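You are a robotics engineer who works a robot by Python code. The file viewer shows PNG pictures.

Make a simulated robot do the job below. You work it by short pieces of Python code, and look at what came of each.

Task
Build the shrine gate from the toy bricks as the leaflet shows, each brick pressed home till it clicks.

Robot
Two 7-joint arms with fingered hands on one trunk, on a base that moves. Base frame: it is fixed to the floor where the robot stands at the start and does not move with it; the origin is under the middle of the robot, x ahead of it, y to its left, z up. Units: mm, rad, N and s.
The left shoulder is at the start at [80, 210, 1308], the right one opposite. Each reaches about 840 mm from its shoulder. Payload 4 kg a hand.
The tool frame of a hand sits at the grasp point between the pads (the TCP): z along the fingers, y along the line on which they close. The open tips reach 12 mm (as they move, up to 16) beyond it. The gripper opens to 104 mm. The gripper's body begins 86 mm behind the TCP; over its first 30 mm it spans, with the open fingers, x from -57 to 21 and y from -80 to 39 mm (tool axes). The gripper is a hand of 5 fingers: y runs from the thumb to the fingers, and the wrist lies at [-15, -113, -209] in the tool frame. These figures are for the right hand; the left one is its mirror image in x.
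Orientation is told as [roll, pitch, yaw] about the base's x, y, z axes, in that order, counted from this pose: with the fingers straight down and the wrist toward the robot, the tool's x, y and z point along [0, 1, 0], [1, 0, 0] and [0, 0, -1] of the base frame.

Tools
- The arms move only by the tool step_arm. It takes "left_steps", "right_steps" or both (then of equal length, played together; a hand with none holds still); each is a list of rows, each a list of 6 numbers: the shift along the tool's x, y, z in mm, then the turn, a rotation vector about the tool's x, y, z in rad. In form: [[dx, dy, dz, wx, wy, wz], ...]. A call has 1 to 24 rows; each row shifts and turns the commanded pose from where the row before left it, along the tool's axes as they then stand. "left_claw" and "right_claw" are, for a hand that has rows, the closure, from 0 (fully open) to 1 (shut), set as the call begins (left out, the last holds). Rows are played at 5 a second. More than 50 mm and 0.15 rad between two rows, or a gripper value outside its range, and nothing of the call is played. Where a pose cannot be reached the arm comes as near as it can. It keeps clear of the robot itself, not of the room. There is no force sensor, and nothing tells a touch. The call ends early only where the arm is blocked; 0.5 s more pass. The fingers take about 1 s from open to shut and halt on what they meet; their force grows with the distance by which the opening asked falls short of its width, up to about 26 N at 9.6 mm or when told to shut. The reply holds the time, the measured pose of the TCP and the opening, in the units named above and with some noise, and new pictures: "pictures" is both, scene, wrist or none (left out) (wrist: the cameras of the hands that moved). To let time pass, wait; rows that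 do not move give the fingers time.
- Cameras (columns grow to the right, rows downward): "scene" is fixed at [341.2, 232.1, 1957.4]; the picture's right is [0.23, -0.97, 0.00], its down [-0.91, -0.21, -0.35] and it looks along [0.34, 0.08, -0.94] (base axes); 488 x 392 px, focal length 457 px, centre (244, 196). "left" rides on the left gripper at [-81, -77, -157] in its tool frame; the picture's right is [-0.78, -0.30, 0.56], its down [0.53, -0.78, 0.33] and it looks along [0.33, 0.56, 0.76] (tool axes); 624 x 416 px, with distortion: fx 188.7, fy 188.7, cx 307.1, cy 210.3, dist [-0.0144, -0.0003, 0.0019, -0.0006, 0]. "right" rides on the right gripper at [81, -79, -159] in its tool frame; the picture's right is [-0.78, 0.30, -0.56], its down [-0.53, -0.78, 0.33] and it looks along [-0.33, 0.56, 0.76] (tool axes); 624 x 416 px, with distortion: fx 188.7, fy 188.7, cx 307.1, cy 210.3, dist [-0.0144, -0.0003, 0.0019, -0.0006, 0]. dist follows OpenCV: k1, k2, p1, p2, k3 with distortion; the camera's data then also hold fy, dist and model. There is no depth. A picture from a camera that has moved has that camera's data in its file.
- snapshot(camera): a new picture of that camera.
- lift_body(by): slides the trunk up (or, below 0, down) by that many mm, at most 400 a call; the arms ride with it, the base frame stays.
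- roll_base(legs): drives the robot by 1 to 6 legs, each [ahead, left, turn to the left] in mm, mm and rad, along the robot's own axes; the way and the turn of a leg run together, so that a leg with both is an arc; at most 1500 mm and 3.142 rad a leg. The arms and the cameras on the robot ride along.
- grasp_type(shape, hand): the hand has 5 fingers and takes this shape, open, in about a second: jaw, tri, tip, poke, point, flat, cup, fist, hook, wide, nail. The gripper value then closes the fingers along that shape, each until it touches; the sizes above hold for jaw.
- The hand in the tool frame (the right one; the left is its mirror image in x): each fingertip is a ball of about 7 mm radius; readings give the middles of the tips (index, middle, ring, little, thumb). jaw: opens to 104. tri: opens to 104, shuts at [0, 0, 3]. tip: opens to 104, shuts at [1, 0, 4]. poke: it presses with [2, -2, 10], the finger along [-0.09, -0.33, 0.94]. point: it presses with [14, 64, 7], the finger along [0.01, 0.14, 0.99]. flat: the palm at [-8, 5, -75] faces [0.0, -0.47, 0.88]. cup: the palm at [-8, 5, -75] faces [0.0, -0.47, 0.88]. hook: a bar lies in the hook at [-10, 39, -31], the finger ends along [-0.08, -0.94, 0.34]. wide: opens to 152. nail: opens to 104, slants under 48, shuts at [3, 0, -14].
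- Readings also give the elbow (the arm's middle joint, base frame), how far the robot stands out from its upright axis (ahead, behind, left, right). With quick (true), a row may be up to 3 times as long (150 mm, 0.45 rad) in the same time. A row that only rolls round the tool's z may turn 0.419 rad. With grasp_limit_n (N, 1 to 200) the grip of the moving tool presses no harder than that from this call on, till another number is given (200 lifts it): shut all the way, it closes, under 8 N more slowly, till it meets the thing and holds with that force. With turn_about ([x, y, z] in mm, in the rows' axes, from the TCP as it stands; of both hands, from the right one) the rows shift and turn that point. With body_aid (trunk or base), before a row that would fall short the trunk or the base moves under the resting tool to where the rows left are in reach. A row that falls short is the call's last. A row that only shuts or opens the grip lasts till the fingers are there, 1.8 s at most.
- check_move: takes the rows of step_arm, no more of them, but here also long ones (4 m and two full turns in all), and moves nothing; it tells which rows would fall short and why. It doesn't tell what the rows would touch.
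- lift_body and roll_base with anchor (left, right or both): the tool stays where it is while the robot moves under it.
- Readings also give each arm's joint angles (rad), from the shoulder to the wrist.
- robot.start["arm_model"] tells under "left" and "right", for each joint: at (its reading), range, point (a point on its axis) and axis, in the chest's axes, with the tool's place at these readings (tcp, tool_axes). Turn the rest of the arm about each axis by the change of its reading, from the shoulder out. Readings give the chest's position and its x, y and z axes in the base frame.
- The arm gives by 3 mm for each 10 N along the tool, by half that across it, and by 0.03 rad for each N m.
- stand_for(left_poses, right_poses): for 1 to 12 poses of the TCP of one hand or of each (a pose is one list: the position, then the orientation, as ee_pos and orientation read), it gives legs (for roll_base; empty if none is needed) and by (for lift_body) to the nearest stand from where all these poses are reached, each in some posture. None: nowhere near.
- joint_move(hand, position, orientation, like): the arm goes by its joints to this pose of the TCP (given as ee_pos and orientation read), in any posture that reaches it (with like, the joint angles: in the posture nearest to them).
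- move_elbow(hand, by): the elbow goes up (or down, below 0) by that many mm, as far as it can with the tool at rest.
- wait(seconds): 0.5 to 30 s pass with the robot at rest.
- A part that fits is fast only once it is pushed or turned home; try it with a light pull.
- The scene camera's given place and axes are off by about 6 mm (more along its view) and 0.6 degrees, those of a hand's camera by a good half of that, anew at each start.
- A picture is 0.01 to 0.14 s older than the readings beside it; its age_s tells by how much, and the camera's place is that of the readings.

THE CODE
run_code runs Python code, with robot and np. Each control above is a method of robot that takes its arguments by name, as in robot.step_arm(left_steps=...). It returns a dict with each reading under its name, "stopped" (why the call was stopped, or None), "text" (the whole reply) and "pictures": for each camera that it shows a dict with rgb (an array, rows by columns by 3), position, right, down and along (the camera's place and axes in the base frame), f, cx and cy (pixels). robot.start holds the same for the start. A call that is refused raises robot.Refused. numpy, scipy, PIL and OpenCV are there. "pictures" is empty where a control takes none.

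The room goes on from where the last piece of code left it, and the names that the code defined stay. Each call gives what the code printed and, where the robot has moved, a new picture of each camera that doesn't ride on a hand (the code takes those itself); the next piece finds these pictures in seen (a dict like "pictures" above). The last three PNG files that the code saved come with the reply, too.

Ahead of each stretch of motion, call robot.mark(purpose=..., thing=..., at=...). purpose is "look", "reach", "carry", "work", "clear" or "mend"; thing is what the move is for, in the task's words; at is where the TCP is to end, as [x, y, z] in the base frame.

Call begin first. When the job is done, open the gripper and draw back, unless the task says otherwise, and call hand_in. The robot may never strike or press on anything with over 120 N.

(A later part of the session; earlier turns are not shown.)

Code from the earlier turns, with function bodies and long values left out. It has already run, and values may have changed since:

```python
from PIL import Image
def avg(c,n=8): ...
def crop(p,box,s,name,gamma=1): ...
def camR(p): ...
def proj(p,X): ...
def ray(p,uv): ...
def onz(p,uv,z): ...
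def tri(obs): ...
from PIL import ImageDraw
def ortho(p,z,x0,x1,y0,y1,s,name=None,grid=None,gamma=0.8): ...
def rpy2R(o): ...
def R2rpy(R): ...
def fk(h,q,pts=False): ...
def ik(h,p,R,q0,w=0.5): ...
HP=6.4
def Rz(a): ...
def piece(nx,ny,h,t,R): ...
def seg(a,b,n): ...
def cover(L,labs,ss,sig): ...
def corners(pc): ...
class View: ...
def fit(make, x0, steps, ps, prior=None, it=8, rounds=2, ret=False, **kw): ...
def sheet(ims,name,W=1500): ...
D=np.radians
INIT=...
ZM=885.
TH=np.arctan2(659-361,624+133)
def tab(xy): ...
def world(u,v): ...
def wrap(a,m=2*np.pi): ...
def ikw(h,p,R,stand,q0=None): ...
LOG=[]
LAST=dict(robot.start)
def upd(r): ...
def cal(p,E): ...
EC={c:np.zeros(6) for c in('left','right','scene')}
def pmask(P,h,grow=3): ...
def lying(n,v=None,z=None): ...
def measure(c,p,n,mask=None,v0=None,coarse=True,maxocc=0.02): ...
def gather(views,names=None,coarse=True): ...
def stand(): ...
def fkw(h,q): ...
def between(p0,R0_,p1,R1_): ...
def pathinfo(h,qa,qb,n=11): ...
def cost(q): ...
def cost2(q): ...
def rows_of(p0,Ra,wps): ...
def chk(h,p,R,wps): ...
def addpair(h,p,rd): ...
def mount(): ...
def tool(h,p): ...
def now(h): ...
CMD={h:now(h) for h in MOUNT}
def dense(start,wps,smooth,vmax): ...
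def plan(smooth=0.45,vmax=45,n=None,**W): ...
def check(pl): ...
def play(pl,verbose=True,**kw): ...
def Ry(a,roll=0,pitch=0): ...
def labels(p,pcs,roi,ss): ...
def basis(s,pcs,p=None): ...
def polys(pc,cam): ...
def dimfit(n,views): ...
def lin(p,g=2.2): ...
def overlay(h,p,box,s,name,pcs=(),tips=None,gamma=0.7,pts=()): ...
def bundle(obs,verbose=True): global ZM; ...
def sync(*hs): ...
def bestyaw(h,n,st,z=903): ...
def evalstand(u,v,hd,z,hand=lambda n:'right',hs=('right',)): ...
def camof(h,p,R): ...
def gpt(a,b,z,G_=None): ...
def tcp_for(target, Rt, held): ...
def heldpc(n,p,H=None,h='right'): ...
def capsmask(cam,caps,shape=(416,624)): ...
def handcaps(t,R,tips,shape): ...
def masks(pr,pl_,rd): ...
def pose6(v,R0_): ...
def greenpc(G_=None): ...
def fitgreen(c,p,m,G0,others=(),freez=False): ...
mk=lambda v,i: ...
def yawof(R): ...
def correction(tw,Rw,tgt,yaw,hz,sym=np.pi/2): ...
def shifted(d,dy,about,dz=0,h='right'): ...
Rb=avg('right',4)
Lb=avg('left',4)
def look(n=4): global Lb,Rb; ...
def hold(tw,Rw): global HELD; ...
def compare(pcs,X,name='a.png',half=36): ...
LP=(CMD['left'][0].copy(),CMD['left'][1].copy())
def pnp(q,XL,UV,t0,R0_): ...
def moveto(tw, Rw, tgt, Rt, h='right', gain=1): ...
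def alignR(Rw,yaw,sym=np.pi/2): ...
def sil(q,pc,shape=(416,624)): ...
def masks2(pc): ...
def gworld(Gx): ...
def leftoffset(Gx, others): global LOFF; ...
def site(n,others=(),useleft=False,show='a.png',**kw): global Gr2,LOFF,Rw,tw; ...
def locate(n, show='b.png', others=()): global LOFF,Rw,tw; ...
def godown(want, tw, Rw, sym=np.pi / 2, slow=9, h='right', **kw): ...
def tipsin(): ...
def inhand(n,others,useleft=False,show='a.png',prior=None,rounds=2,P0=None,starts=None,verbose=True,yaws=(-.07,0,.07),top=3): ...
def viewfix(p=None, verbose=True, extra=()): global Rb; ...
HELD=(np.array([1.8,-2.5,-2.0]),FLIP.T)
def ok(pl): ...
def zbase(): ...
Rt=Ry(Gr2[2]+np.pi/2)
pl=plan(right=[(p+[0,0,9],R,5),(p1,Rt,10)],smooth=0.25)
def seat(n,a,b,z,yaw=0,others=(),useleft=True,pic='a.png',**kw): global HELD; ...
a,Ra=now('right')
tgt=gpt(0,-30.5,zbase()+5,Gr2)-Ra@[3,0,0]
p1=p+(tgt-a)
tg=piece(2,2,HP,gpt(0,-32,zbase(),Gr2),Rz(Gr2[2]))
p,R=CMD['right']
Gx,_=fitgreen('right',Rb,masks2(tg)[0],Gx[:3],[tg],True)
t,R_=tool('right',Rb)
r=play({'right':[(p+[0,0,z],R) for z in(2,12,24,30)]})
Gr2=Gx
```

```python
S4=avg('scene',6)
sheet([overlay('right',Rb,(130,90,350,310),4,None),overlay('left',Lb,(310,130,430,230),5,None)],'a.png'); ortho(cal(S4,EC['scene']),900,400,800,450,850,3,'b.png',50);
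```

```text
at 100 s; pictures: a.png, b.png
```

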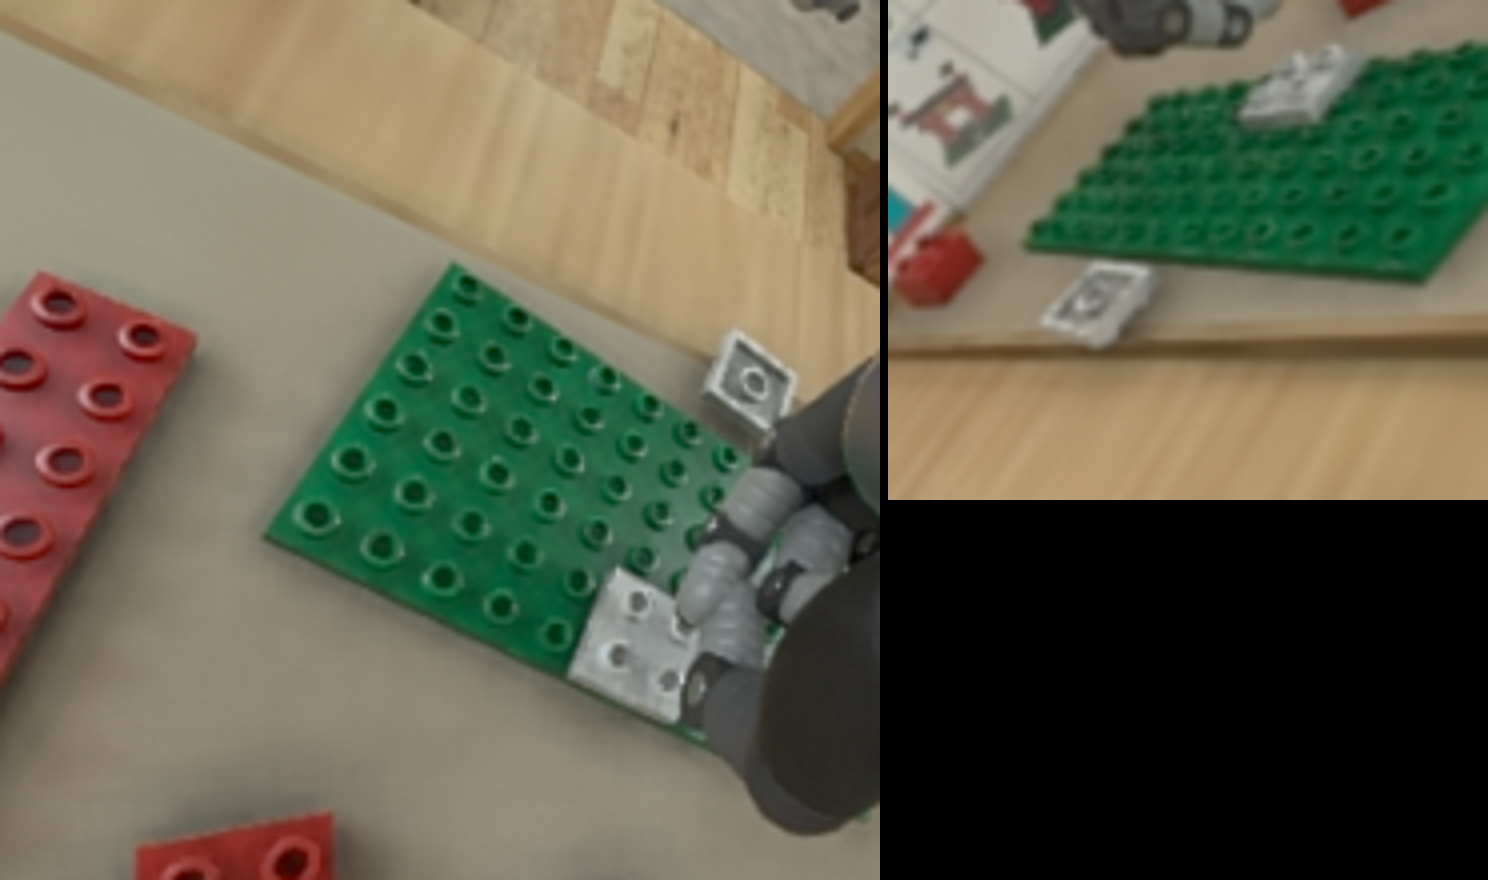

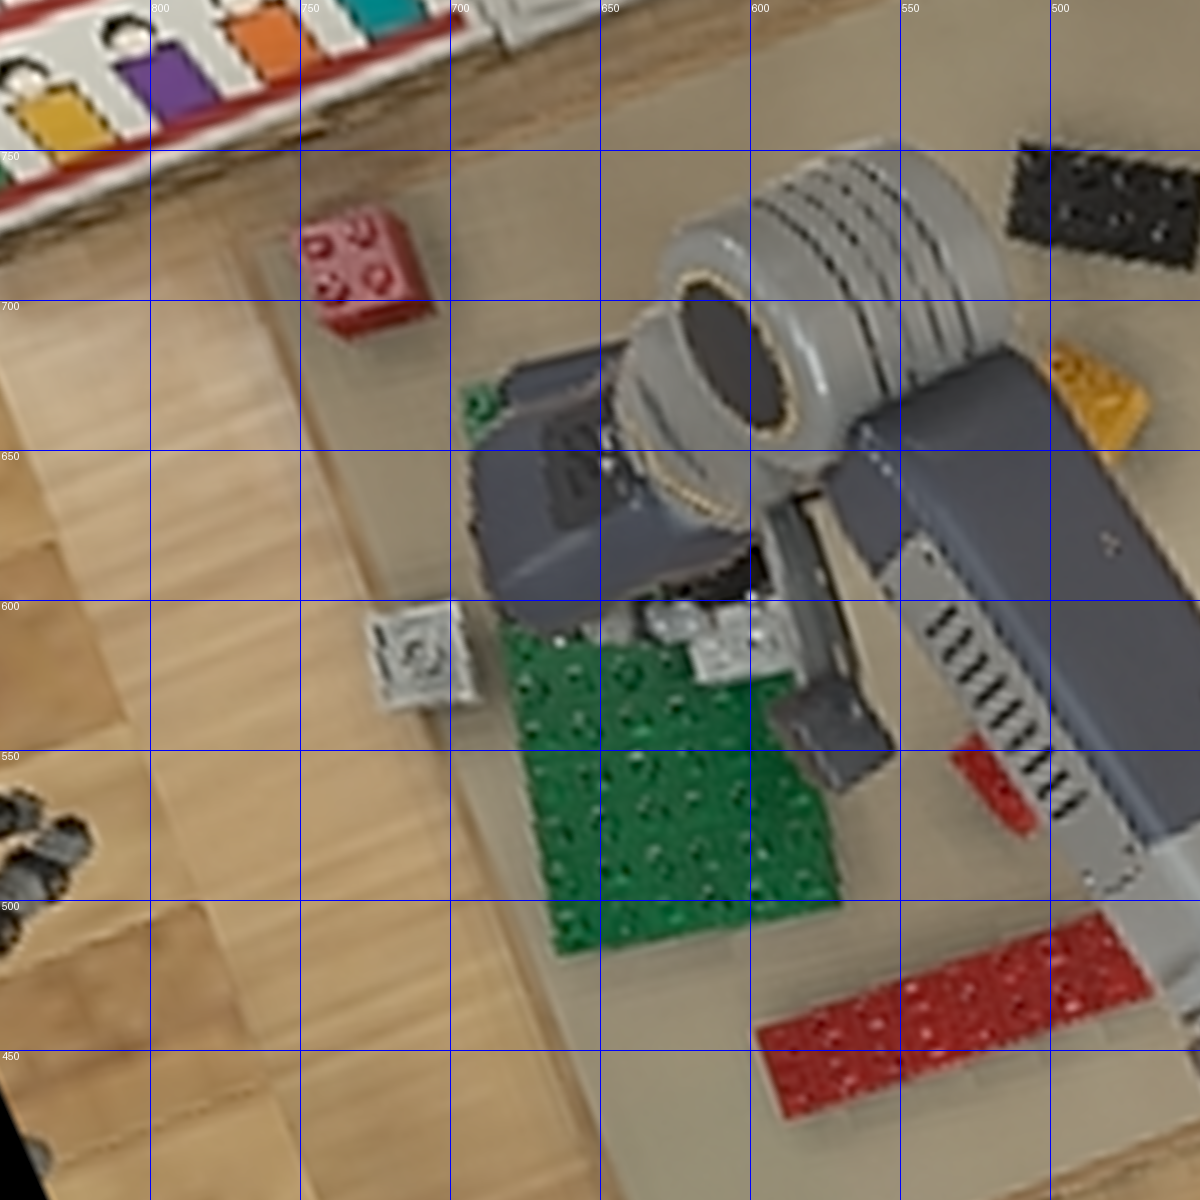

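```python
W1=np.array([581,709,ZM+7.7]); wy=D(8)
qR=np.array(LAST['right_joint angles']); qL=np.array(LAST['left_joint angles'])
# roll>0: top of the hand toward its right
for ro in (30,35,40): print('R grasp',ro,[np.round(x,2) for x in ikw('right',W1,Ry(wy,D(ro)),stand(),qR)])
for ro in (-45,-52): print('L grasp',ro,[np.round(x,2) for x in ikw('left',W1,Ry(wy,D(ro)),stand(),qL)])
for u,v in ((60,90),(60,20),(60,378)):
  for y in (50,70,90,110):
    for ro in (-70,-85):
        q,e,m=ikw('right',[*world(u,v),ZM+15],Ry(TH+D(y),D(ro)),stand(),qR); P=fkw('right',q)[2]
        print('R',u,v,y,ro,round(e,1),round(m,2),q.round(2),'elbow',tab(P[3]).round(),P[3][2].round(),'wrist',tab(P[5]).round(),P[5][2].round())
for u,v in ((60,90),):
  for y in (-50,-70,-90,-110):
    for ro in (70,85):
        q,e,m=ikw('left',[*world(u,v),ZM+15],Ry(TH+D(y),D(ro)),stand(),qL); P=fkw('left',q)[2]
        print('L',u,v,y,ro,round(e,1),round(m,2),q.round(2),'elbow',tab(P[3]).round(),P[3][2].round(),'wrist',tab(P[5]).round(),P[5][2].round())
```

```text
R grasp 30 [array([-0.81,  0.51,  0.69,  1.22, -0.64, -0.88,  1.22]), np.float64(0.0), np.float64(1.06)]
R grasp 35 [array([-0.86,  0.47,  0.76,  1.25, -0.59, -0.79,  1.22]), np.float64(0.0), np.float64(1.01)]
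R grasp 40 [array([-0.8 ,  0.4 ,  0.65,  1.27, -0.52, -0.72,  1.3 ]), np.float64(0.0), np.float64(1.07)]
L grasp -45 [array([-0.12,  1.11, -0.53,  0.03,  1.6 , -1.1 , -0.81]), np.float64(21.66), np.float64(0.0)]
L grasp -52 [array([-0.1 ,  1.09, -0.57,  0.03,  1.71, -1.13, -0.8 ]), np.float64(32.78), np.float64(0.0)]
R 60 90 50 -70 0.0 0.58 [-0.41 -0.58 -0.31  1.81 -1.55 -1.21  0.44] elbow [-255. -150.] 1067.0 wrist [-160.  126.] 996.0
R 60 90 50 -85 0.0 0.64 [-0.31 -0.52 -0.39  1.59 -1.83 -1.32  0.5 ] elbow [-258. -129.] 1056.0 wrist [-172.  136.] 944.0
R 60 90 70 -70 0.0 0.35 [-0.79 -0.8  -0.07  1.9  -1.58 -1.    0.6 ] elbow [-210. -223.] 1113.0 wrist [-159.   49.] 996.0
R 60 90 70 -85 0.0 0.45 [-0.81 -0.7  -0.12  1.68 -1.82 -1.21  0.65] elbow [-200. -206.] 1092.0 wrist [-173.   54.] 944.0
R 60 90 90 -70 0.0 0.23 [-0.01 -0.93  0.12  1.91 -0.64  0.39 -0.72] elbow [-372. -128.] 1144.0 wrist [-131.  -23.] 996.0
R 60 90 90 -85 0.0 0.3 [ 0.23 -0.85  0.08  1.7  -0.62  0.77 -1.01] elbow [-383.  -68.] 1125.0 wrist [-147.  -23.] 944.0
R 60 90 110 -70 24.1 0.0 [ 0.25 -0.7   0.4   1.93  1.57 -1.1  -3.  ] elbow [-355.  -51.] 1091.0 wrist [-63. -78.] 1023.0
R 60 90 110 -85 71.5 0.0 [ 0.33 -0.63  0.4   1.92  1.57 -1.21 -3.  ] elbow [-344.  -32.] 1077.0 wrist [-52. -83.] 1027.0
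R 60 20 50 -70 0.0 0.36 [-0.56 -0.79 -0.13  1.89 -1.55 -1.16  0.6 ] elbow [-257. -204.] 1111.0 wrist [-160.   56.] 996.0
R 60 20 50 -85 0.0 0.45 [-0.5  -0.7  -0.18  1.68 -1.81 -1.3   0.63] elbow [-259. -181.] 1091.0 wrist [-172.   66.] 944.0
R 60 20 70 -70 0.0 0.18 [ 0.53 -0.97  0.08  1.91 -0.85  0.51 -0.62] elbow [-413.    1.] 1156.0 wrist [-159.  -21.] 996.0
R 60 20 70 -85 0.0 0.25 [-0.85 -0.9  -0.06  1.7  -1.88 -1.23  0.84] elbow [-201. -245.] 1137.0 wrist [-173.  -16.] 944.0
R 60 20 90 -70 29.8 0.0 [ 0.6  -0.76  0.38  1.97  1.57 -1.09 -3.  ] elbow [-373.   23.] 1104.0 wrist [-108.  -97.] 1029.0
R 60 20 90 -85 0.0 0.18 [-0.26 -0.98  0.25  1.66 -0.03  0.81 -1.29] elbow [-340. -182.] 1156.0 wrist [-147.  -93.] 944.0
R 60 20 110 -70 26.8 0.0 [ 0.38 -0.57  0.65  1.83  1.57 -1.49 -3.  ] elbow [-328.  -15.] 1064.0 wrist [ -63. -151.] 1024.0
R 60 20 110 -85 71.1 0.0 [ 0.59 -0.44  0.61  1.78  1.57 -1.69 -3.  ] elbow [-296.   20.] 1044.0 wrist [ -59. -163.] 1017.0
R 60 378 50 -70 0.0 0.49 [-1.15  0.47  0.16  0.91 -1.37 -1.52  0.4 ] elbow [-169.  116.] 1033.0 wrist [-160.  414.] 996.0
R 60 378 50 -85 0.0 0.42 [-1.16  0.57  0.19  0.6  -1.6  -1.59  0.47] elbow [-174.  141.] 1045.0 wrist [-172.  424.] 944.0
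R 60 378 70 -70 0.0 0.72 [-0.83  0.2  -0.29  1.26 -1.26 -1.29  0.26] elbow [-139.   37.] 1011.0 wrist [-159.  337.] 996.0
R 60 378 70 -85 0.0 0.63 [-0.89  0.25 -0.3   1.03 -1.48 -1.37  0.34] elbow [-139.   52.] 1013.0 wrist [-173.  342.] 944.0
R 60 378 90 -70 0.0 1.06 [-0.41 -0.05 -0.52  1.5  -1.32 -0.79  0.1 ] elbow [-165.  -34.] 1010.0 wrist [-131.  265.] 996.0
R 60 378 90 -85 0.0 1.11 [-0.54 -0.03 -0.47  1.31 -1.73 -0.9   0.36] elbow [-158.  -29.] 1009.0 wrist [-147.  265.] 944.0
R 60 378 110 -70 0.0 0.94 [-0.37 -0.21 -0.27  1.63 -0.84 -0.19 -0.54] elbow [-201.  -69.] 1019.0 wrist [-81. 206.] 996.0
R 60 378 110 -85 0.0 0.85 [ 0.23 -0.3  -0.68  1.46 -0.11  0.28 -1.61] elbow [-250.  -44.] 1027.0 wrist [-96. 201.] 944.0
L 60 90 -50 70 0.0 0.17 [-0.87  0.43 -1.    1.14  2.17  1.23 -2.83] elbow [-250.  338.] 1032.0 wrist [-160.   54.] 996.0
L 60 90 -50 85 0.0 0.26 [-1.1   0.41 -0.79  0.91  1.84  1.26 -2.74] elbow [-267.  316.] 1028.0 wrist [-172.   44.] 944.0
L 60 90 -70 70 0.0 0.12 [-0.25  0.45 -1.62  1.37  2.22  0.9  -2.88] elbow [-243.  417.] 1040.0 wrist [-159.  131.] 996.0
L 60 90 -70 85 0.0 0.29 [-0.87  0.12 -0.64  1.19  1.4   0.68 -2.72] elbow [-341.  367.] 1010.0 wrist [-173.  126.] 944.0
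L 60 90 -90 70 0.0 1.11 [-0.39  0.   -0.73  1.46  0.41 -0.18 -1.78] elbow [-379.  373.] 1009.0 wrist [-131.  204.] 996.0
L 60 90 -90 85 0.0 1.13 [-0.34 -0.02 -0.8   1.3  -0.17  0.22 -1.37] elbow [-387.  372.] 1010.0 wrist [-147.  203.] 944.0
L 60 90 -110 70 0.0 0.27 [-0.05  0.1  -0.89  1.4   1.33 -0.62 -2.73] elbow [-356.  383.] 1010.0 wrist [-81. 262.] 996.0
L 60 90 -110 85 29.3 0.0 [ 0.38  0.13 -1.41  1.4   1.57 -0.49 -3.  ] elbow [-357.  402.] 1011.0 wrist [-94. 259.] 985.0
at 100 s; pictures: none, as the robot has not moved
```

```python
import inspect
names=[k for k,v in globals().items() if inspect.isfunction(v)]
Sb=avg('scene',6); look()
crop(Sb,(0,0,488,392),3,'a.png'); crop(Rb,(0,0,624,416),2.2,'b.png',0.8); crop(Lb,(0,0,624,416),2.2,'c.png',0.8)
print(LAST['text'] if 'text' in LAST else LAST)
```

```text
time: 94.4
left_ee_pos: [459.8, 810.7, 952.6]
left_orientation: [-0.006, -0.498, -0.356]
left_grip_width: 103.1
left_shape: tri
left_fingertips: [[-9.5, 57.9, 4.2], [8.7, 59.0, 3.5], [25.1, -7.8, -55.2], [37.1, -9.3, -61.5], [-0.6, -60.7, 2.1]]
left_joint angles: [-0.026, 0.855, 0.581, 0.682, 0.714, -1.538, -1.677]
left_elbow: [182.8, 609.3, 1098.1]
right_ee_pos: [588.2, 604.3, 927.8]
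right_orientation: [0.0, 0.0, 1.703]
right_grip_width: 0.0
right_shape: nail
right_fingertips: [[5.3, -1.2, -17.2], [-9.2, -4.4, -48.6], [-24.9, -6.8, -57.1], [-35.7, -7.5, -62.7], [-2.8, -0.7, -17.4]]
right_joint angles: [-0.538, 0.578, 0.834, 1.421, 0.145, -1.503, -1.068]
right_elbow: [371.0, 342.3, 1050.7]
right joints allow a turn about the tool's z of: [3.316, -1.92]
trunk travel left (down, up): [-684.0, 156.0]
robot x, y, heading: [151.4, 256.1, 0.899]
stands out: [681.0, 270.0, 354.0, 298.0]
chest position: [153.3, 258.2, 1308.7]
chest axes: [[0.6225, 0.7826, -0.0033], [-0.7826, 0.6225, -0.0002], [0.0019, 0.0027, 1.0]]
at 105 s; pictures: a.png, b.png, c.png
```

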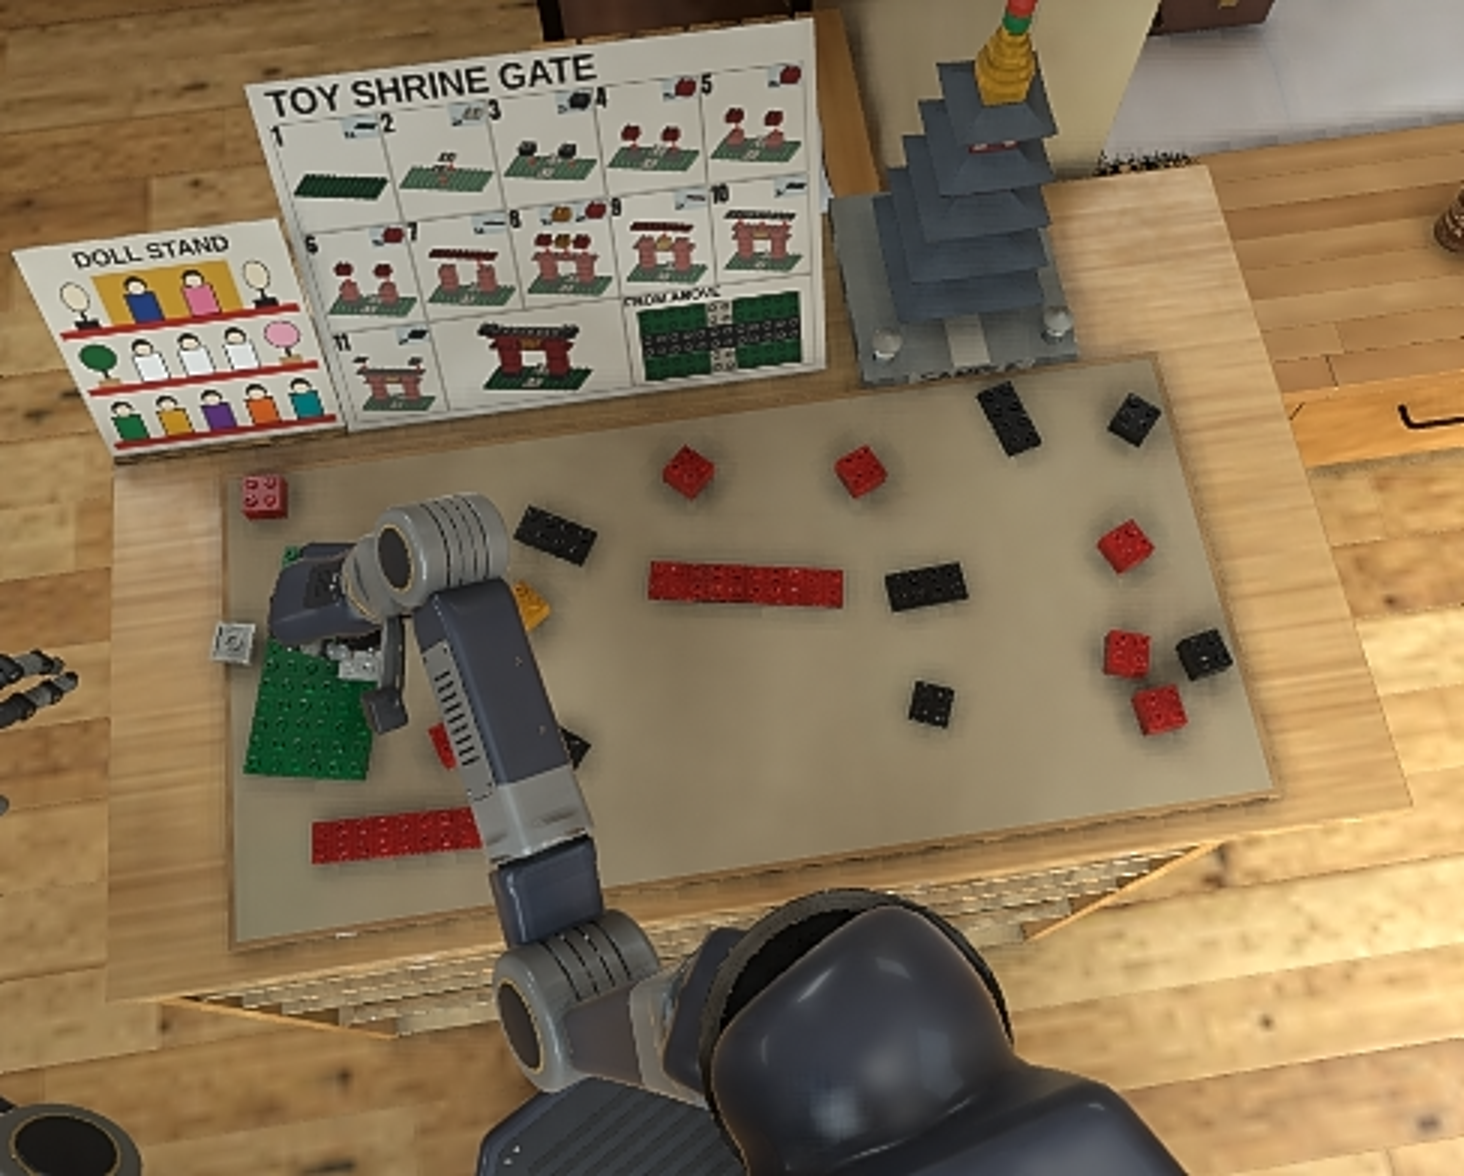

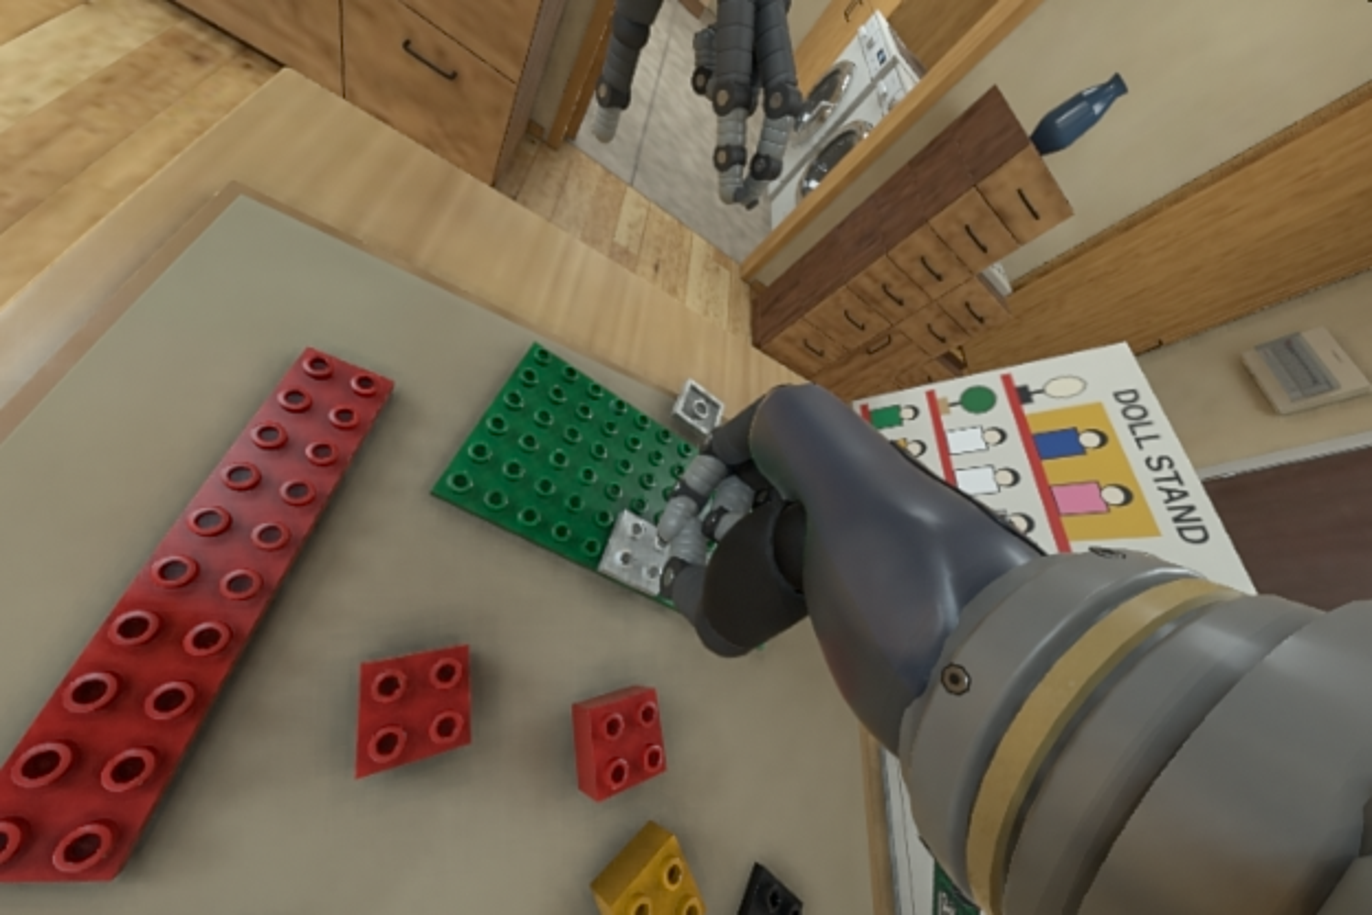

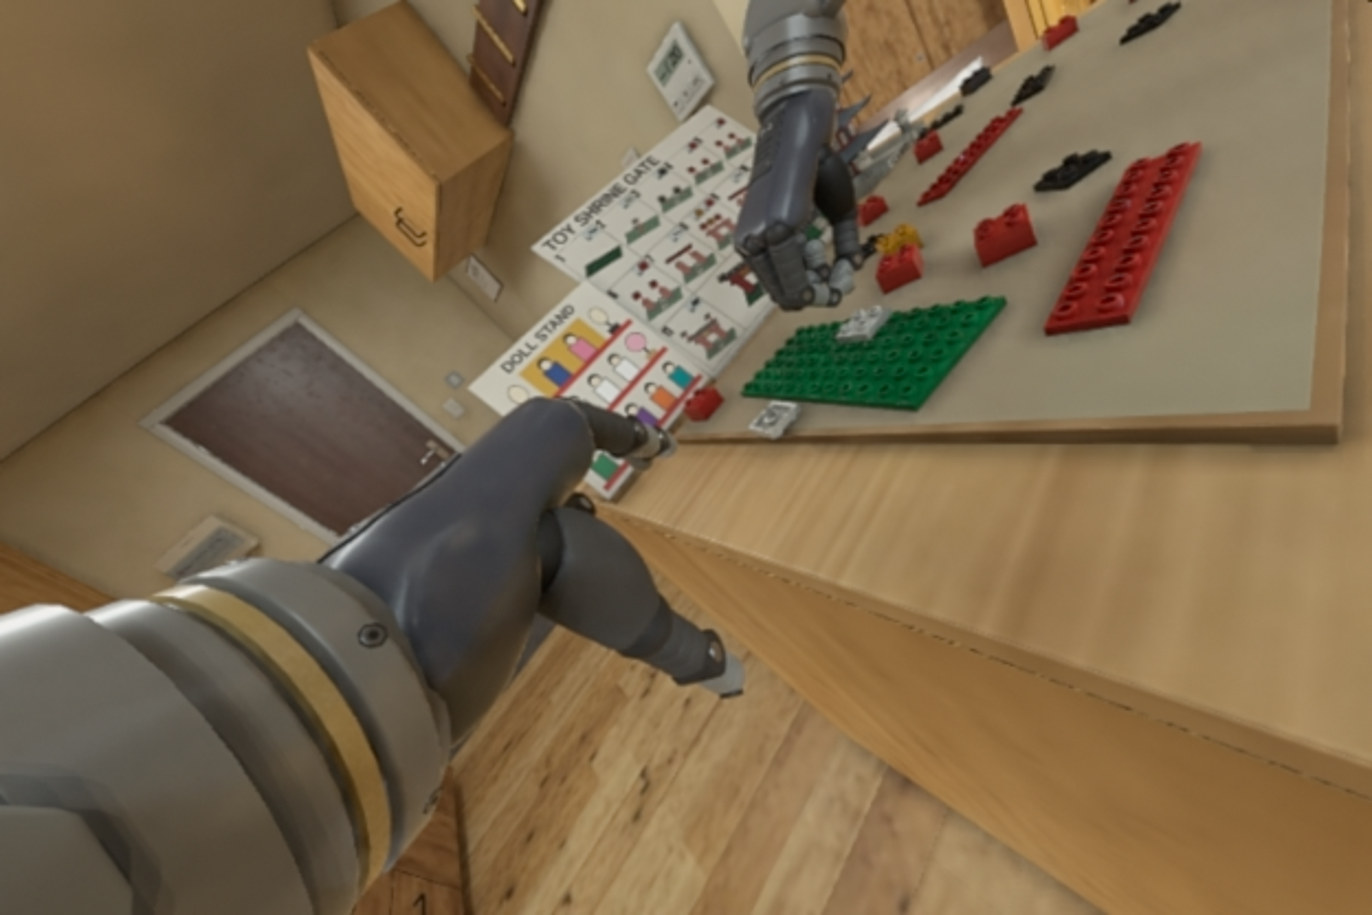

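```python
t,R=tool('right',Rb); tl,Rl=tool('left',Lb)
def grid_over(h,p,t,R,box,s,plane,val,name,ra,rb):
    q=cal(p,EC[h]); a=(255*(np.clip(p['rgb'],0,255)/255.)**.6).astype(np.uint8)
    im=Image.fromarray(a).crop(box); im=im.resize((int(im.width*s),int(im.height*s)),Image.BICUBIC); d=ImageDraw.Draw(im)
    for A in ra:
        for B in rb:
            v=[A,val,B] if plane=='y' else [val,A,B]
            u=((proj(q,t+R@np.array(v,float))-box[:2])+.5)*s-.5
            d.ellipse([u[0]-2,u[1]-2,u[0]+2,u[1]+2],fill=(0,255,255)); d.text((u[0]+3,u[1]),'%d,%d'%(A,B),fill=(255,255,0))
    im.save(name)
grid_over('left',Lb,t,R,(315,50,415,160),11,'y',30,'a.png',range(-60,41,20),range(-120,11,20))
grid_over('right',Rb,tl,Rl,(255,0,385,110),10,'x',37,'b.png',range(-60,81,20),range(-100,11,20))
print('left cam in right tool',R.T@(Lb['position']-t),'right cam in left tool',Rl.T@(Rb['position']-tl))
seen_={}
for r in LOG:
    if 'right_fingertips' in r:
        T=np.array(r['right_fingertips']); print(r['time'],r['right_shape'],r['right_grip_width'],T[0],T[4],T[1])
```

```text
left cam in right tool [ 262.81015705  217.03108757 -125.66380144] right cam in left tool [-257.73793478  199.07243577  -43.63179372]
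2.3 jaw 103.4 [ 6.  57.5  4. ] [ -0.1 -59.3   2.2] [-11.2  59.4   3.3]
6.7 jaw 103.4 [ 6.  57.5  4. ] [ -0.1 -59.3   2.2] [-11.2  59.4   3.3]
7.6 jaw 103.4 [ 6.  57.5  4. ] [ -0.1 -59.3   2.2] [-11.2  59.4   3.3]
8.5 tri 102.2 [ 7.6 57.9  2.8] [  0.5 -59.8   2.1] [-9.  59.5  3.7]
10.6 tri 102.2 [ 7.6 57.9  2.8] [  0.5 -59.8   2.1] [-9.  59.5  3.7]
11.7 tri 102.2 [ 7.6 57.9  2.8] [  0.5 -59.8   2.1] [-9.  59.5  3.7]
12.6 tri 102.2 [ 7.6 57.9  2.8] [  0.5 -59.8   2.1] [-9.  59.5  3.7]
13.7 tri 102.2 [ 7.6 57.9  2.8] [  0.5 -59.8   2.1] [-9.  59.5  3.7]
15.2 tri 102.2 [ 7.6 57.9  2.8] [  0.5 -59.8   2.1] [-9.  59.5  3.7]
17.3 tri 102.2 [ 7.6 57.9  2.8] [  0.5 -59.8   2.1] [-9.  59.5  3.7]
19.7 tri 102.2 [ 7.6 57.9  2.8] [  0.5 -59.8   2.1] [-9.  59.5  3.7]
20.6 nail 101.9 [-0.1 57.3  3.1] [  0.5 -59.8   2.1] [ -8.9  -3.9 -45.1]
25.5 nail 43.2 [  1.4  28.8 -13.7] [  1.1 -29.5 -14.8] [ -8.8  -3.9 -46.6]
26.9 nail 43.7 [  1.4  28.8 -13.7] [  1.1 -29.5 -14.8] [ -8.8  -3.9 -46.6]
27.6 nail 33.5 [  2.6  21.5 -13.8] [  3.  -23.6 -14.5] [ -8.8  -3.9 -46.6]
31.2 nail 22.9 [  3.8  13.3 -12.9] [  2.3 -25.8 -15.3] [ -8.9  -3.6 -56.6]
32.1 nail 22.9 [  3.8  13.3 -12.9] [  2.3 -25.8 -15.3] [ -8.9  -3.6 -56.6]
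33.0 nail 17.8 [  4.1   9.1 -14.6] [  2.3 -23.  -14.5] [ -8.9  -3.6 -56.6]
33.8 nail 4.8 [  4.4   4.1 -14.4] [  3.1 -16.7 -14.1] [ -8.   -3.9 -47. ]
34.9 nail 0.0 [  4.2   0.9 -13.5] [  2.3 -10.4 -15.4] [ -8.4  -3.2 -57.1]
36.6 nail 44.3 [  0.4  30.2 -13.2] [  1.  -30.  -14.2] [ -9.3  -3.8 -48.4]
39.7 nail 44.3 [  0.4  30.2 -13.2] [  1.  -30.  -14.2] [ -9.3  -3.8 -48.4]
40.7 nail 44.3 [  0.4  30.2 -13.2] [  1.1 -30.  -15.6] [ -9.3  -3.8 -48.4]
42.6 nail 21.7 [  3.8  10.4 -12.9] [  1.7 -28.3 -14.4] [ -8.3  -3.2 -47.2]
45.0 nail 12.6 [  6.8  11.4 -10.5] [  2.  -22.2 -14.5] [ -7.9  -1.9 -59.4]
45.9 nail 11.8 [  7.9  11.9 -10.5] [  3.  -22.8 -14.1] [ -7.9  -1.9 -59.4]
47.1 nail 26.1 [  2.3  21.5 -13.7] [  1.6 -21.6 -15.5] [ -9.1  -3.9 -46.7]
52.0 nail 41.2 [  1.   28.5 -13.9] [  2.2 -28.8 -15.3] [ -9.1  -3.9 -46.7]
53.3 nail 42.0 [  1.   28.5 -13.9] [  2.2 -28.8 -15.3] [ -9.1  -3.9 -46.7]
54.0 nail 31.5 [  1.8  21.7 -14.6] [  2.3 -24.  -14.9] [ -9.1  -3.9 -46.7]
54.7 nail 25.2 [  2.4  17.5 -13.3] [  1.9 -21.1 -15.3] [ -8.6  -3.7 -48.6]
55.7 nail 23.0 [  2.6  18.4 -13.2] [  1.8 -20.8 -15.1] [ -9.   -3.7 -49.7]
56.7 nail 23.6 [  3.   17.7 -14.4] [  1.8 -20.8 -15.1] [ -9.   -3.7 -49.7]
58.0 nail 30.8 [  2.4  21.7 -13.8] [  2.4 -22.6 -15.9] [ -9.3  -4.1 -47.3]
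64.8 nail 30.4 [  2.4  21.7 -13.8] [  3.6 -23.2 -14.8] [ -9.3  -4.1 -47.3]
65.5 nail 30.4 [  2.4  21.7 -13.8] [  3.6 -23.2 -14.8] [ -9.3  -4.1 -47.3]
67.0 nail 24.2 [  2.8  18.2 -13.5] [  1.4 -19.5 -15.1] [ -8.9  -4.4 -47.5]
68.0 nail 22.4 [  2.3  18.2 -13.1] [  1.6 -18.7 -15. ] [ -8.5  -3.5 -46.7]
69.3 nail 40.9 [  1.2  27.7 -13.9] [  1.6 -28.4 -14.8] [ -8.5  -3.5 -46.7]
71.0 nail 22.6 [  2.8  17.3 -13.7] [  2.  -19.9 -15.8] [ -8.   -4.1 -52.3]
72.0 nail 22.6 [  1.4  18.  -14.6] [  1.4 -18.8 -15.5] [ -7.6  -3.7 -48. ]
76.9 nail 22.6 [  1.4  18.  -14.6] [  1.4 -18.8 -15.5] [ -7.6  -3.7 -48. ]
78.2 nail 22.6 [  1.4  18.  -14.6] [  1.4 -18.8 -15.5] [ -7.6  -3.7 -48. ]
79.0 nail 22.5 [  1.4  18.  -14.6] [  2.5 -18.6 -15.9] [ -7.6  -3.7 -48. ]
86.3 nail 22.7 [  2.1  19.  -12.6] [  2.5 -18.6 -15.9] [ -7.4  -3.4 -46.6]
87.0 nail 23.1 [  2.1  19.  -12.6] [  2.5 -18.6 -15.9] [ -7.4  -3.4 -46.6]
88.7 nail 40.7 [  2.6  27.  -14.1] [  0.8 -28.1 -14.6] [ -7.4  -3.4 -46.6]
92.2 nail 0.0 [  5.1   1.3 -16.5] [  1.2  -4.3 -16.1] [ -8.1  -3.6 -49.4]
93.1 nail 0.0 [  6.7  -8.  -21.1] [ -2.    5.8 -20.8] [ -7.7  -3.1 -52.6]
94.4 nail 0.0 [  5.3  -1.2 -17.2] [ -2.8  -0.7 -17.4] [ -9.2  -4.4 -48.6]
at 105 s; pictures: a.png, b.png
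```

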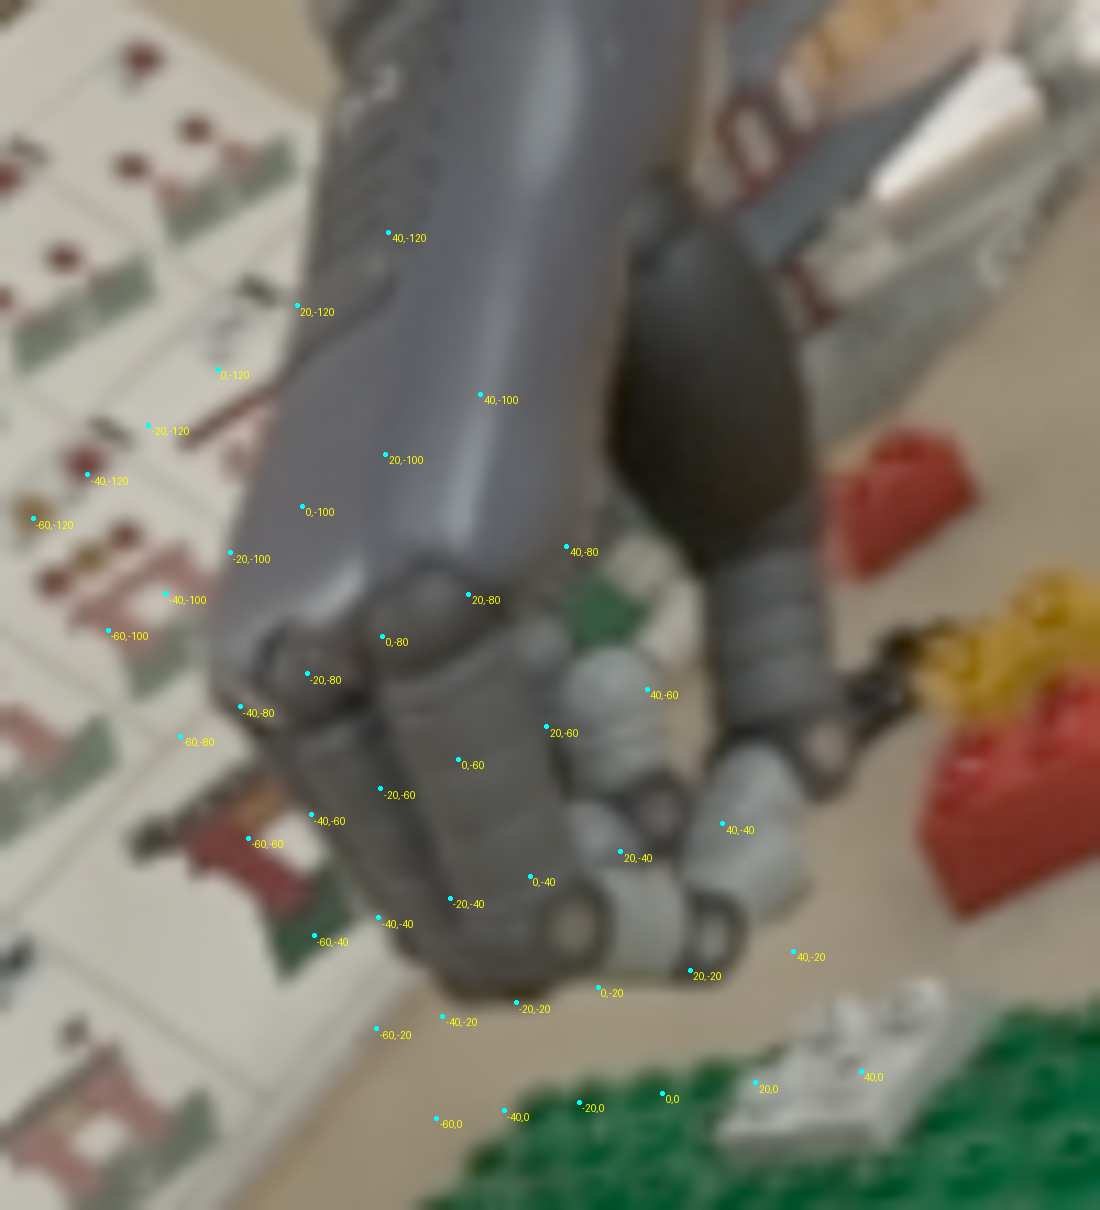

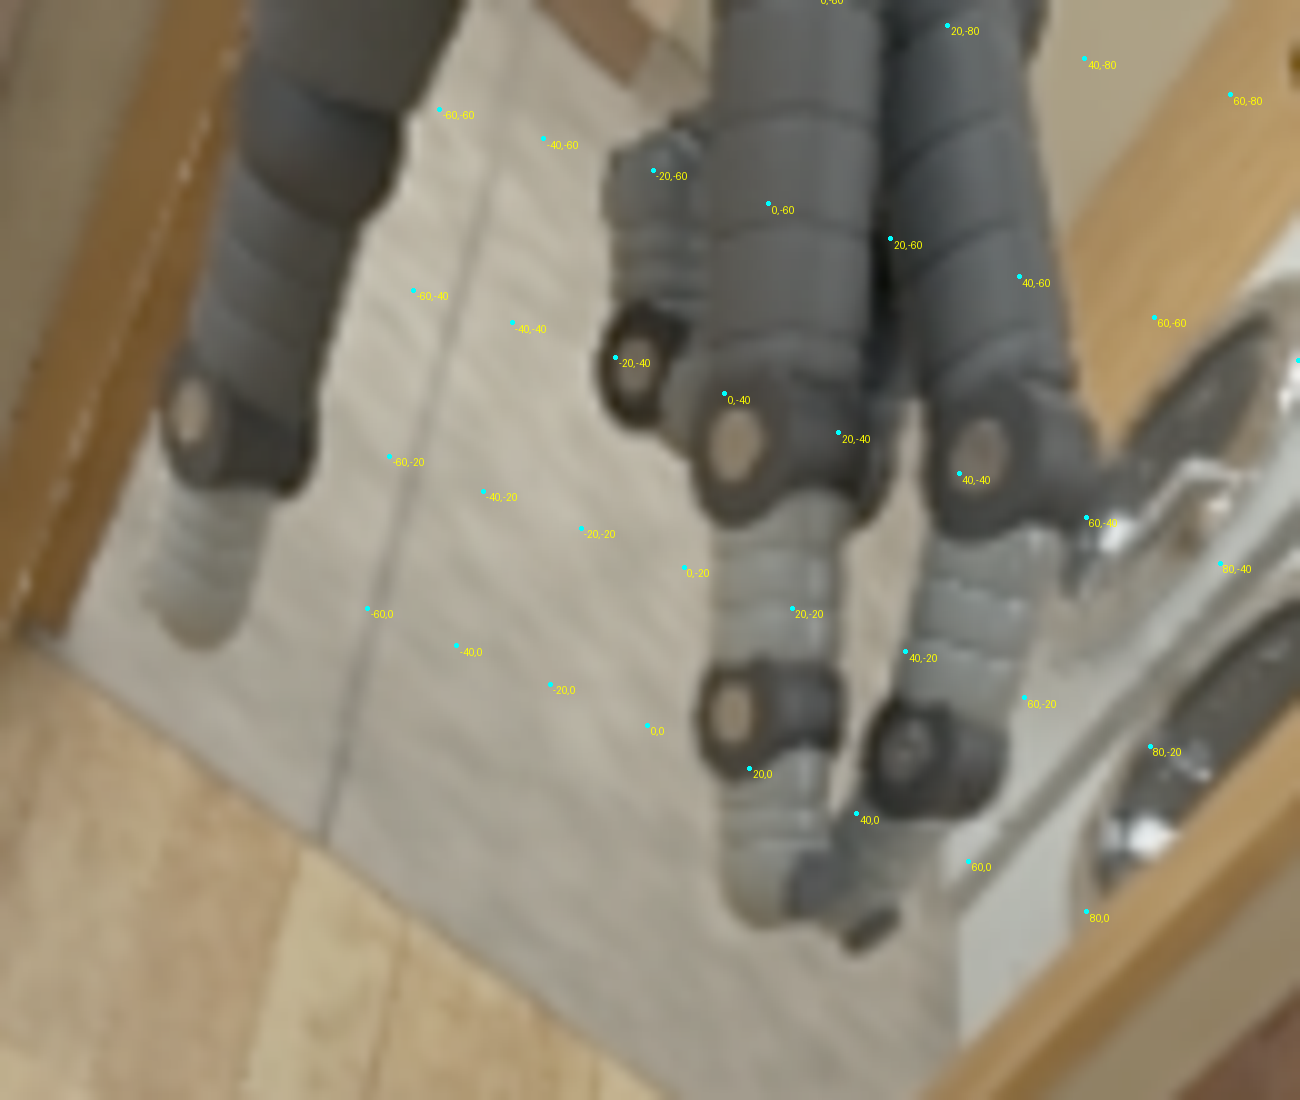

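```python
W1=np.array([581,709,ZM+7.7]); yw=np.radians(8)
def tcp_at(P,R,off=(1,0,4)): return np.array(P,float)-R@np.array(off,float)
Rg_=Ry(yw,np.radians(34)); Pg=W1+Rz(yw)@[0,-7,0]
sync('right')
for yr,ro in ((79,-72),(79,-78),(90,-72),(90,-78),(70,-75)):
    Rr=Ry(TH+np.radians(yr),np.radians(ro)); Pr=np.r_[world(104,380),ZM+24]
    wps=[(tcp_at(Pg+[0,0,25],Rg_),Rg_),(tcp_at(Pg,Rg_),Rg_),(tcp_at(Pg+[0,0,30],Rg_),Rg_),(tcp_at(Pr+[0,0,25],Rr),Rr),(tcp_at(Pr,Rr),Rr)]
    print(yr,ro,robot.check_move(right_steps=rows_of(*CMD['right'],wps))['text'])
    q=np.array(LAST['right_joint angles'])
    pl=plan(right=wps,smooth=0)
    qs=[]
    for p,R in pl['right']:
        q,e,m=ikw('right',p,R,stand(),q); qs.append((round(e,1),round(m,2)))
    print(qs[::3],q.round(2))
    cam=[p+R@[85,-86,-169] for p,R in pl['right']]
    print('cam end',tab(cam[-1]).round(),cam[-1][2]-ZM,'min dist to left cam',min(np.linalg.norm(c-Lb['position']) for c in cam).round(), 'to left tcp',min(np.linalg.norm(c-LP[0]) for c in cam).round())
print(tab(Lb['position']),Lb['position'][2]-ZM)
```

```text
79 -72 every row is in reach
right fingertips at the last pose, as now bent (base frame): [[446.0, 631.0, 921.0], [422.0, 623.0, 944.0], [421.0, 620.0, 961.0], [418.0, 618.0, 974.0], [447.0, 631.0, 928.0]]
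[(np.float64(0.0), np.float64(0.6)), (np.float64(0.0), np.float64(0.86)), (np.float64(0.0), np.float64(1.04)), (np.float64(0.0), np.float64(1.08)), (np.float64(0.0), np.float64(1.12)), (np.float64(0.0), np.float64(1.01)), (np.float64(0.0), np.float64(0.97)), (np.float64(0.0), np.float64(0.95)), (np.float64(0.0), np.float64(0.94)), (np.float64(0.0), np.float64(0.96)), (np.float64(0.0), np.float64(1.01))] [-0.53  0.11 -0.43  1.38 -1.29 -0.99  0.14]
cam end [-99. 332.] -2.4288073419270404 min dist to left cam 146.0 to left tcp 205.0
79 -78 every row is in reach
right fingertips at the last pose, as now bent (base frame): [[446.0, 631.0, 919.0], [419.0, 623.0, 939.0], [417.0, 619.0, 956.0], [412.0, 617.0, 968.0], [446.0, 631.0, 926.0]]
[(np.float64(0.0), np.float64(0.59)), (np.float64(0.0), np.float64(0.86)), (np.float64(0.0), np.float64(1.03)), (np.float64(0.0), np.float64(1.08)), (np.float64(0.0), np.float64(1.14)), (np.float64(0.0), np.float64(1.01)), (np.float64(0.0), np.float64(0.96)), (np.float64(0.0), np.float64(0.93)), (np.float64(0.0), np.float64(0.91)), (np.float64(0.0), np.float64(0.92)), (np.float64(0.0), np.float64(0.96))] [-0.5   0.12 -0.5   1.3  -1.42 -1.03  0.22]
cam end [-96. 331.] -22.195675950167356 min dist to left cam 140.0 to left tcp 201.0
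90 -72 every row is in reach
right fingertips at the last pose, as now bent (base frame): [[447.0, 627.0, 921.0], [425.0, 615.0, 944.0], [425.0, 611.0, 961.0], [422.0, 609.0, 974.0], [448.0, 628.0, 928.0]]
[(np.float64(0.0), np.float64(0.59)), (np.float64(0.0), np.float64(0.87)), (np.float64(0.0), np.float64(1.04)), (np.float64(0.0), np.float64(1.07)), (np.float64(0.0), np.float64(1.13)), (np.float64(0.0), np.float64(1.05)), (np.float64(0.0), np.float64(1.04)), (np.float64(0.0), np.float64(1.06)), (np.float64(0.0), np.float64(1.06)), (np.float64(0.0), np.float64(1.03)), (np.float64(0.0), np.float64(1.0))] [-0.37 -0.02 -0.45  1.49 -1.3  -0.68  0.03]
cam end [-86. 294.] -2.4288073419270404 min dist to left cam 160.0 to left tcp 211.0
90 -78 every row is in reach
right fingertips at the last pose, as now bent (base frame): [[447.0, 627.0, 919.0], [423.0, 614.0, 939.0], [421.0, 610.0, 956.0], [417.0, 607.0, 968.0], [448.0, 627.0, 926.0]]
[(np.float64(0.0), np.float64(0.59)), (np.float64(0.0), np.float64(0.84)), (np.float64(0.0), np.float64(1.03)), (np.float64(0.0), np.float64(1.08)), (np.float64(0.0), np.float64(1.12)), (np.float64(0.0), np.float64(1.04)), (np.float64(0.0), np.float64(1.03)), (np.float64(0.0), np.float64(1.04)), (np.float64(0.0), np.float64(1.06)), (np.float64(0.0), np.float64(1.1)), (np.float64(0.0), np.float64(1.07))] [-0.44 -0.02 -0.41  1.42 -1.52 -0.7   0.19]
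cam end [-83. 294.] -22.195675950167356 min dist to left cam 155.0 to left tcp 208.0
70 -75 every row is in reach
right fingertips at the last pose, as now bent (base frame): [[445.0, 634.0, 920.0], [419.0, 630.0, 941.0], [417.0, 627.0, 959.0], [413.0, 626.0, 971.0], [446.0, 634.0, 927.0]]
[(np.float64(0.0), np.float64(0.59)), (np.float64(0.0), np.float64(0.87)), (np.float64(0.0), np.float64(1.04)), (np.float64(0.0), np.float64(1.07)), (np.float64(0.0), np.float64(1.13)), (np.float64(0.0), np.float64(0.99)), (np.float64(0.0), np.float64(0.92)), (np.float64(0.0), np.float64(0.86)), (np.float64(0.0), np.float64(0.82)), (np.float64(0.0), np.float64(0.8)), (np.float64(0.0), np.float64(0.81))] [-0.76  0.22 -0.26  1.21 -1.34 -1.2   0.23]
cam end [-103.  364.] -12.362074605545672 min dist to left cam 129.0 to left tcp 198.0
[  1.61589396 579.59126882] 158.28890900690146
at 116 s; pictures: scene
```

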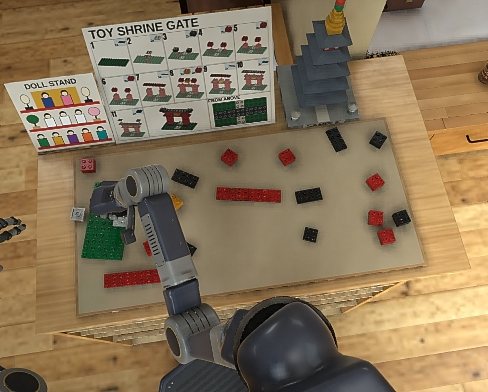

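```python
hov=tcp_at(Pg+[0,0,38],Rg_)
robot.mark(purpose='mend',thing='white 2x2 plate lying upside down',at=tcp_at(Pg,Rg_).round().tolist())
pl=plan(right=[(np.array([586,630,955.]),Ry(np.radians(75),np.radians(6))),(hov,Rg_)])
print(ok(pl),len(pl['right']))
r=play(pl,right_claw=0.45,grasp_limit_n=3)
r=upd(robot.grasp_type(shape='tip',hand='right')); print(r['right_fingertips'],r['right_grip_width'])
look()
X=np.array([581,709,ZM+8]); compare([piece(2,2,6.4,[581,709,ZM+4.5],Rz(yw))|{'nostud':1}],X,'a.png')
crop(Rb,(0,0,624,416),2.2,'b.png',0.8); crop(Lb,(0,0,624,416),2.2,'c.png',0.8)
```

```text
every row is in reach 15
t119.5 right at [580.61 696.05 943.47] rpy [33.91  0.17  8.23] err [-1.79 -2.99 -0.4 ] [-0.11  0.15  0.23] w 57.2 q [-1.13  0.72  1.3   1.41 -0.67 -0.78  0.82]
["right joints allow a turn about the tool's z of: [2.618, -3.665]"]
[[-0.4, 56.7, 2.5], [-9.7, -4.0, -46.9], [-24.5, -7.1, -55.4], [-36.0, -8.1, -62.4], [1.0, -58.9, 1.9]] 98.5
at 120 s; pictures: scene, a.png, b.png, c.png
```

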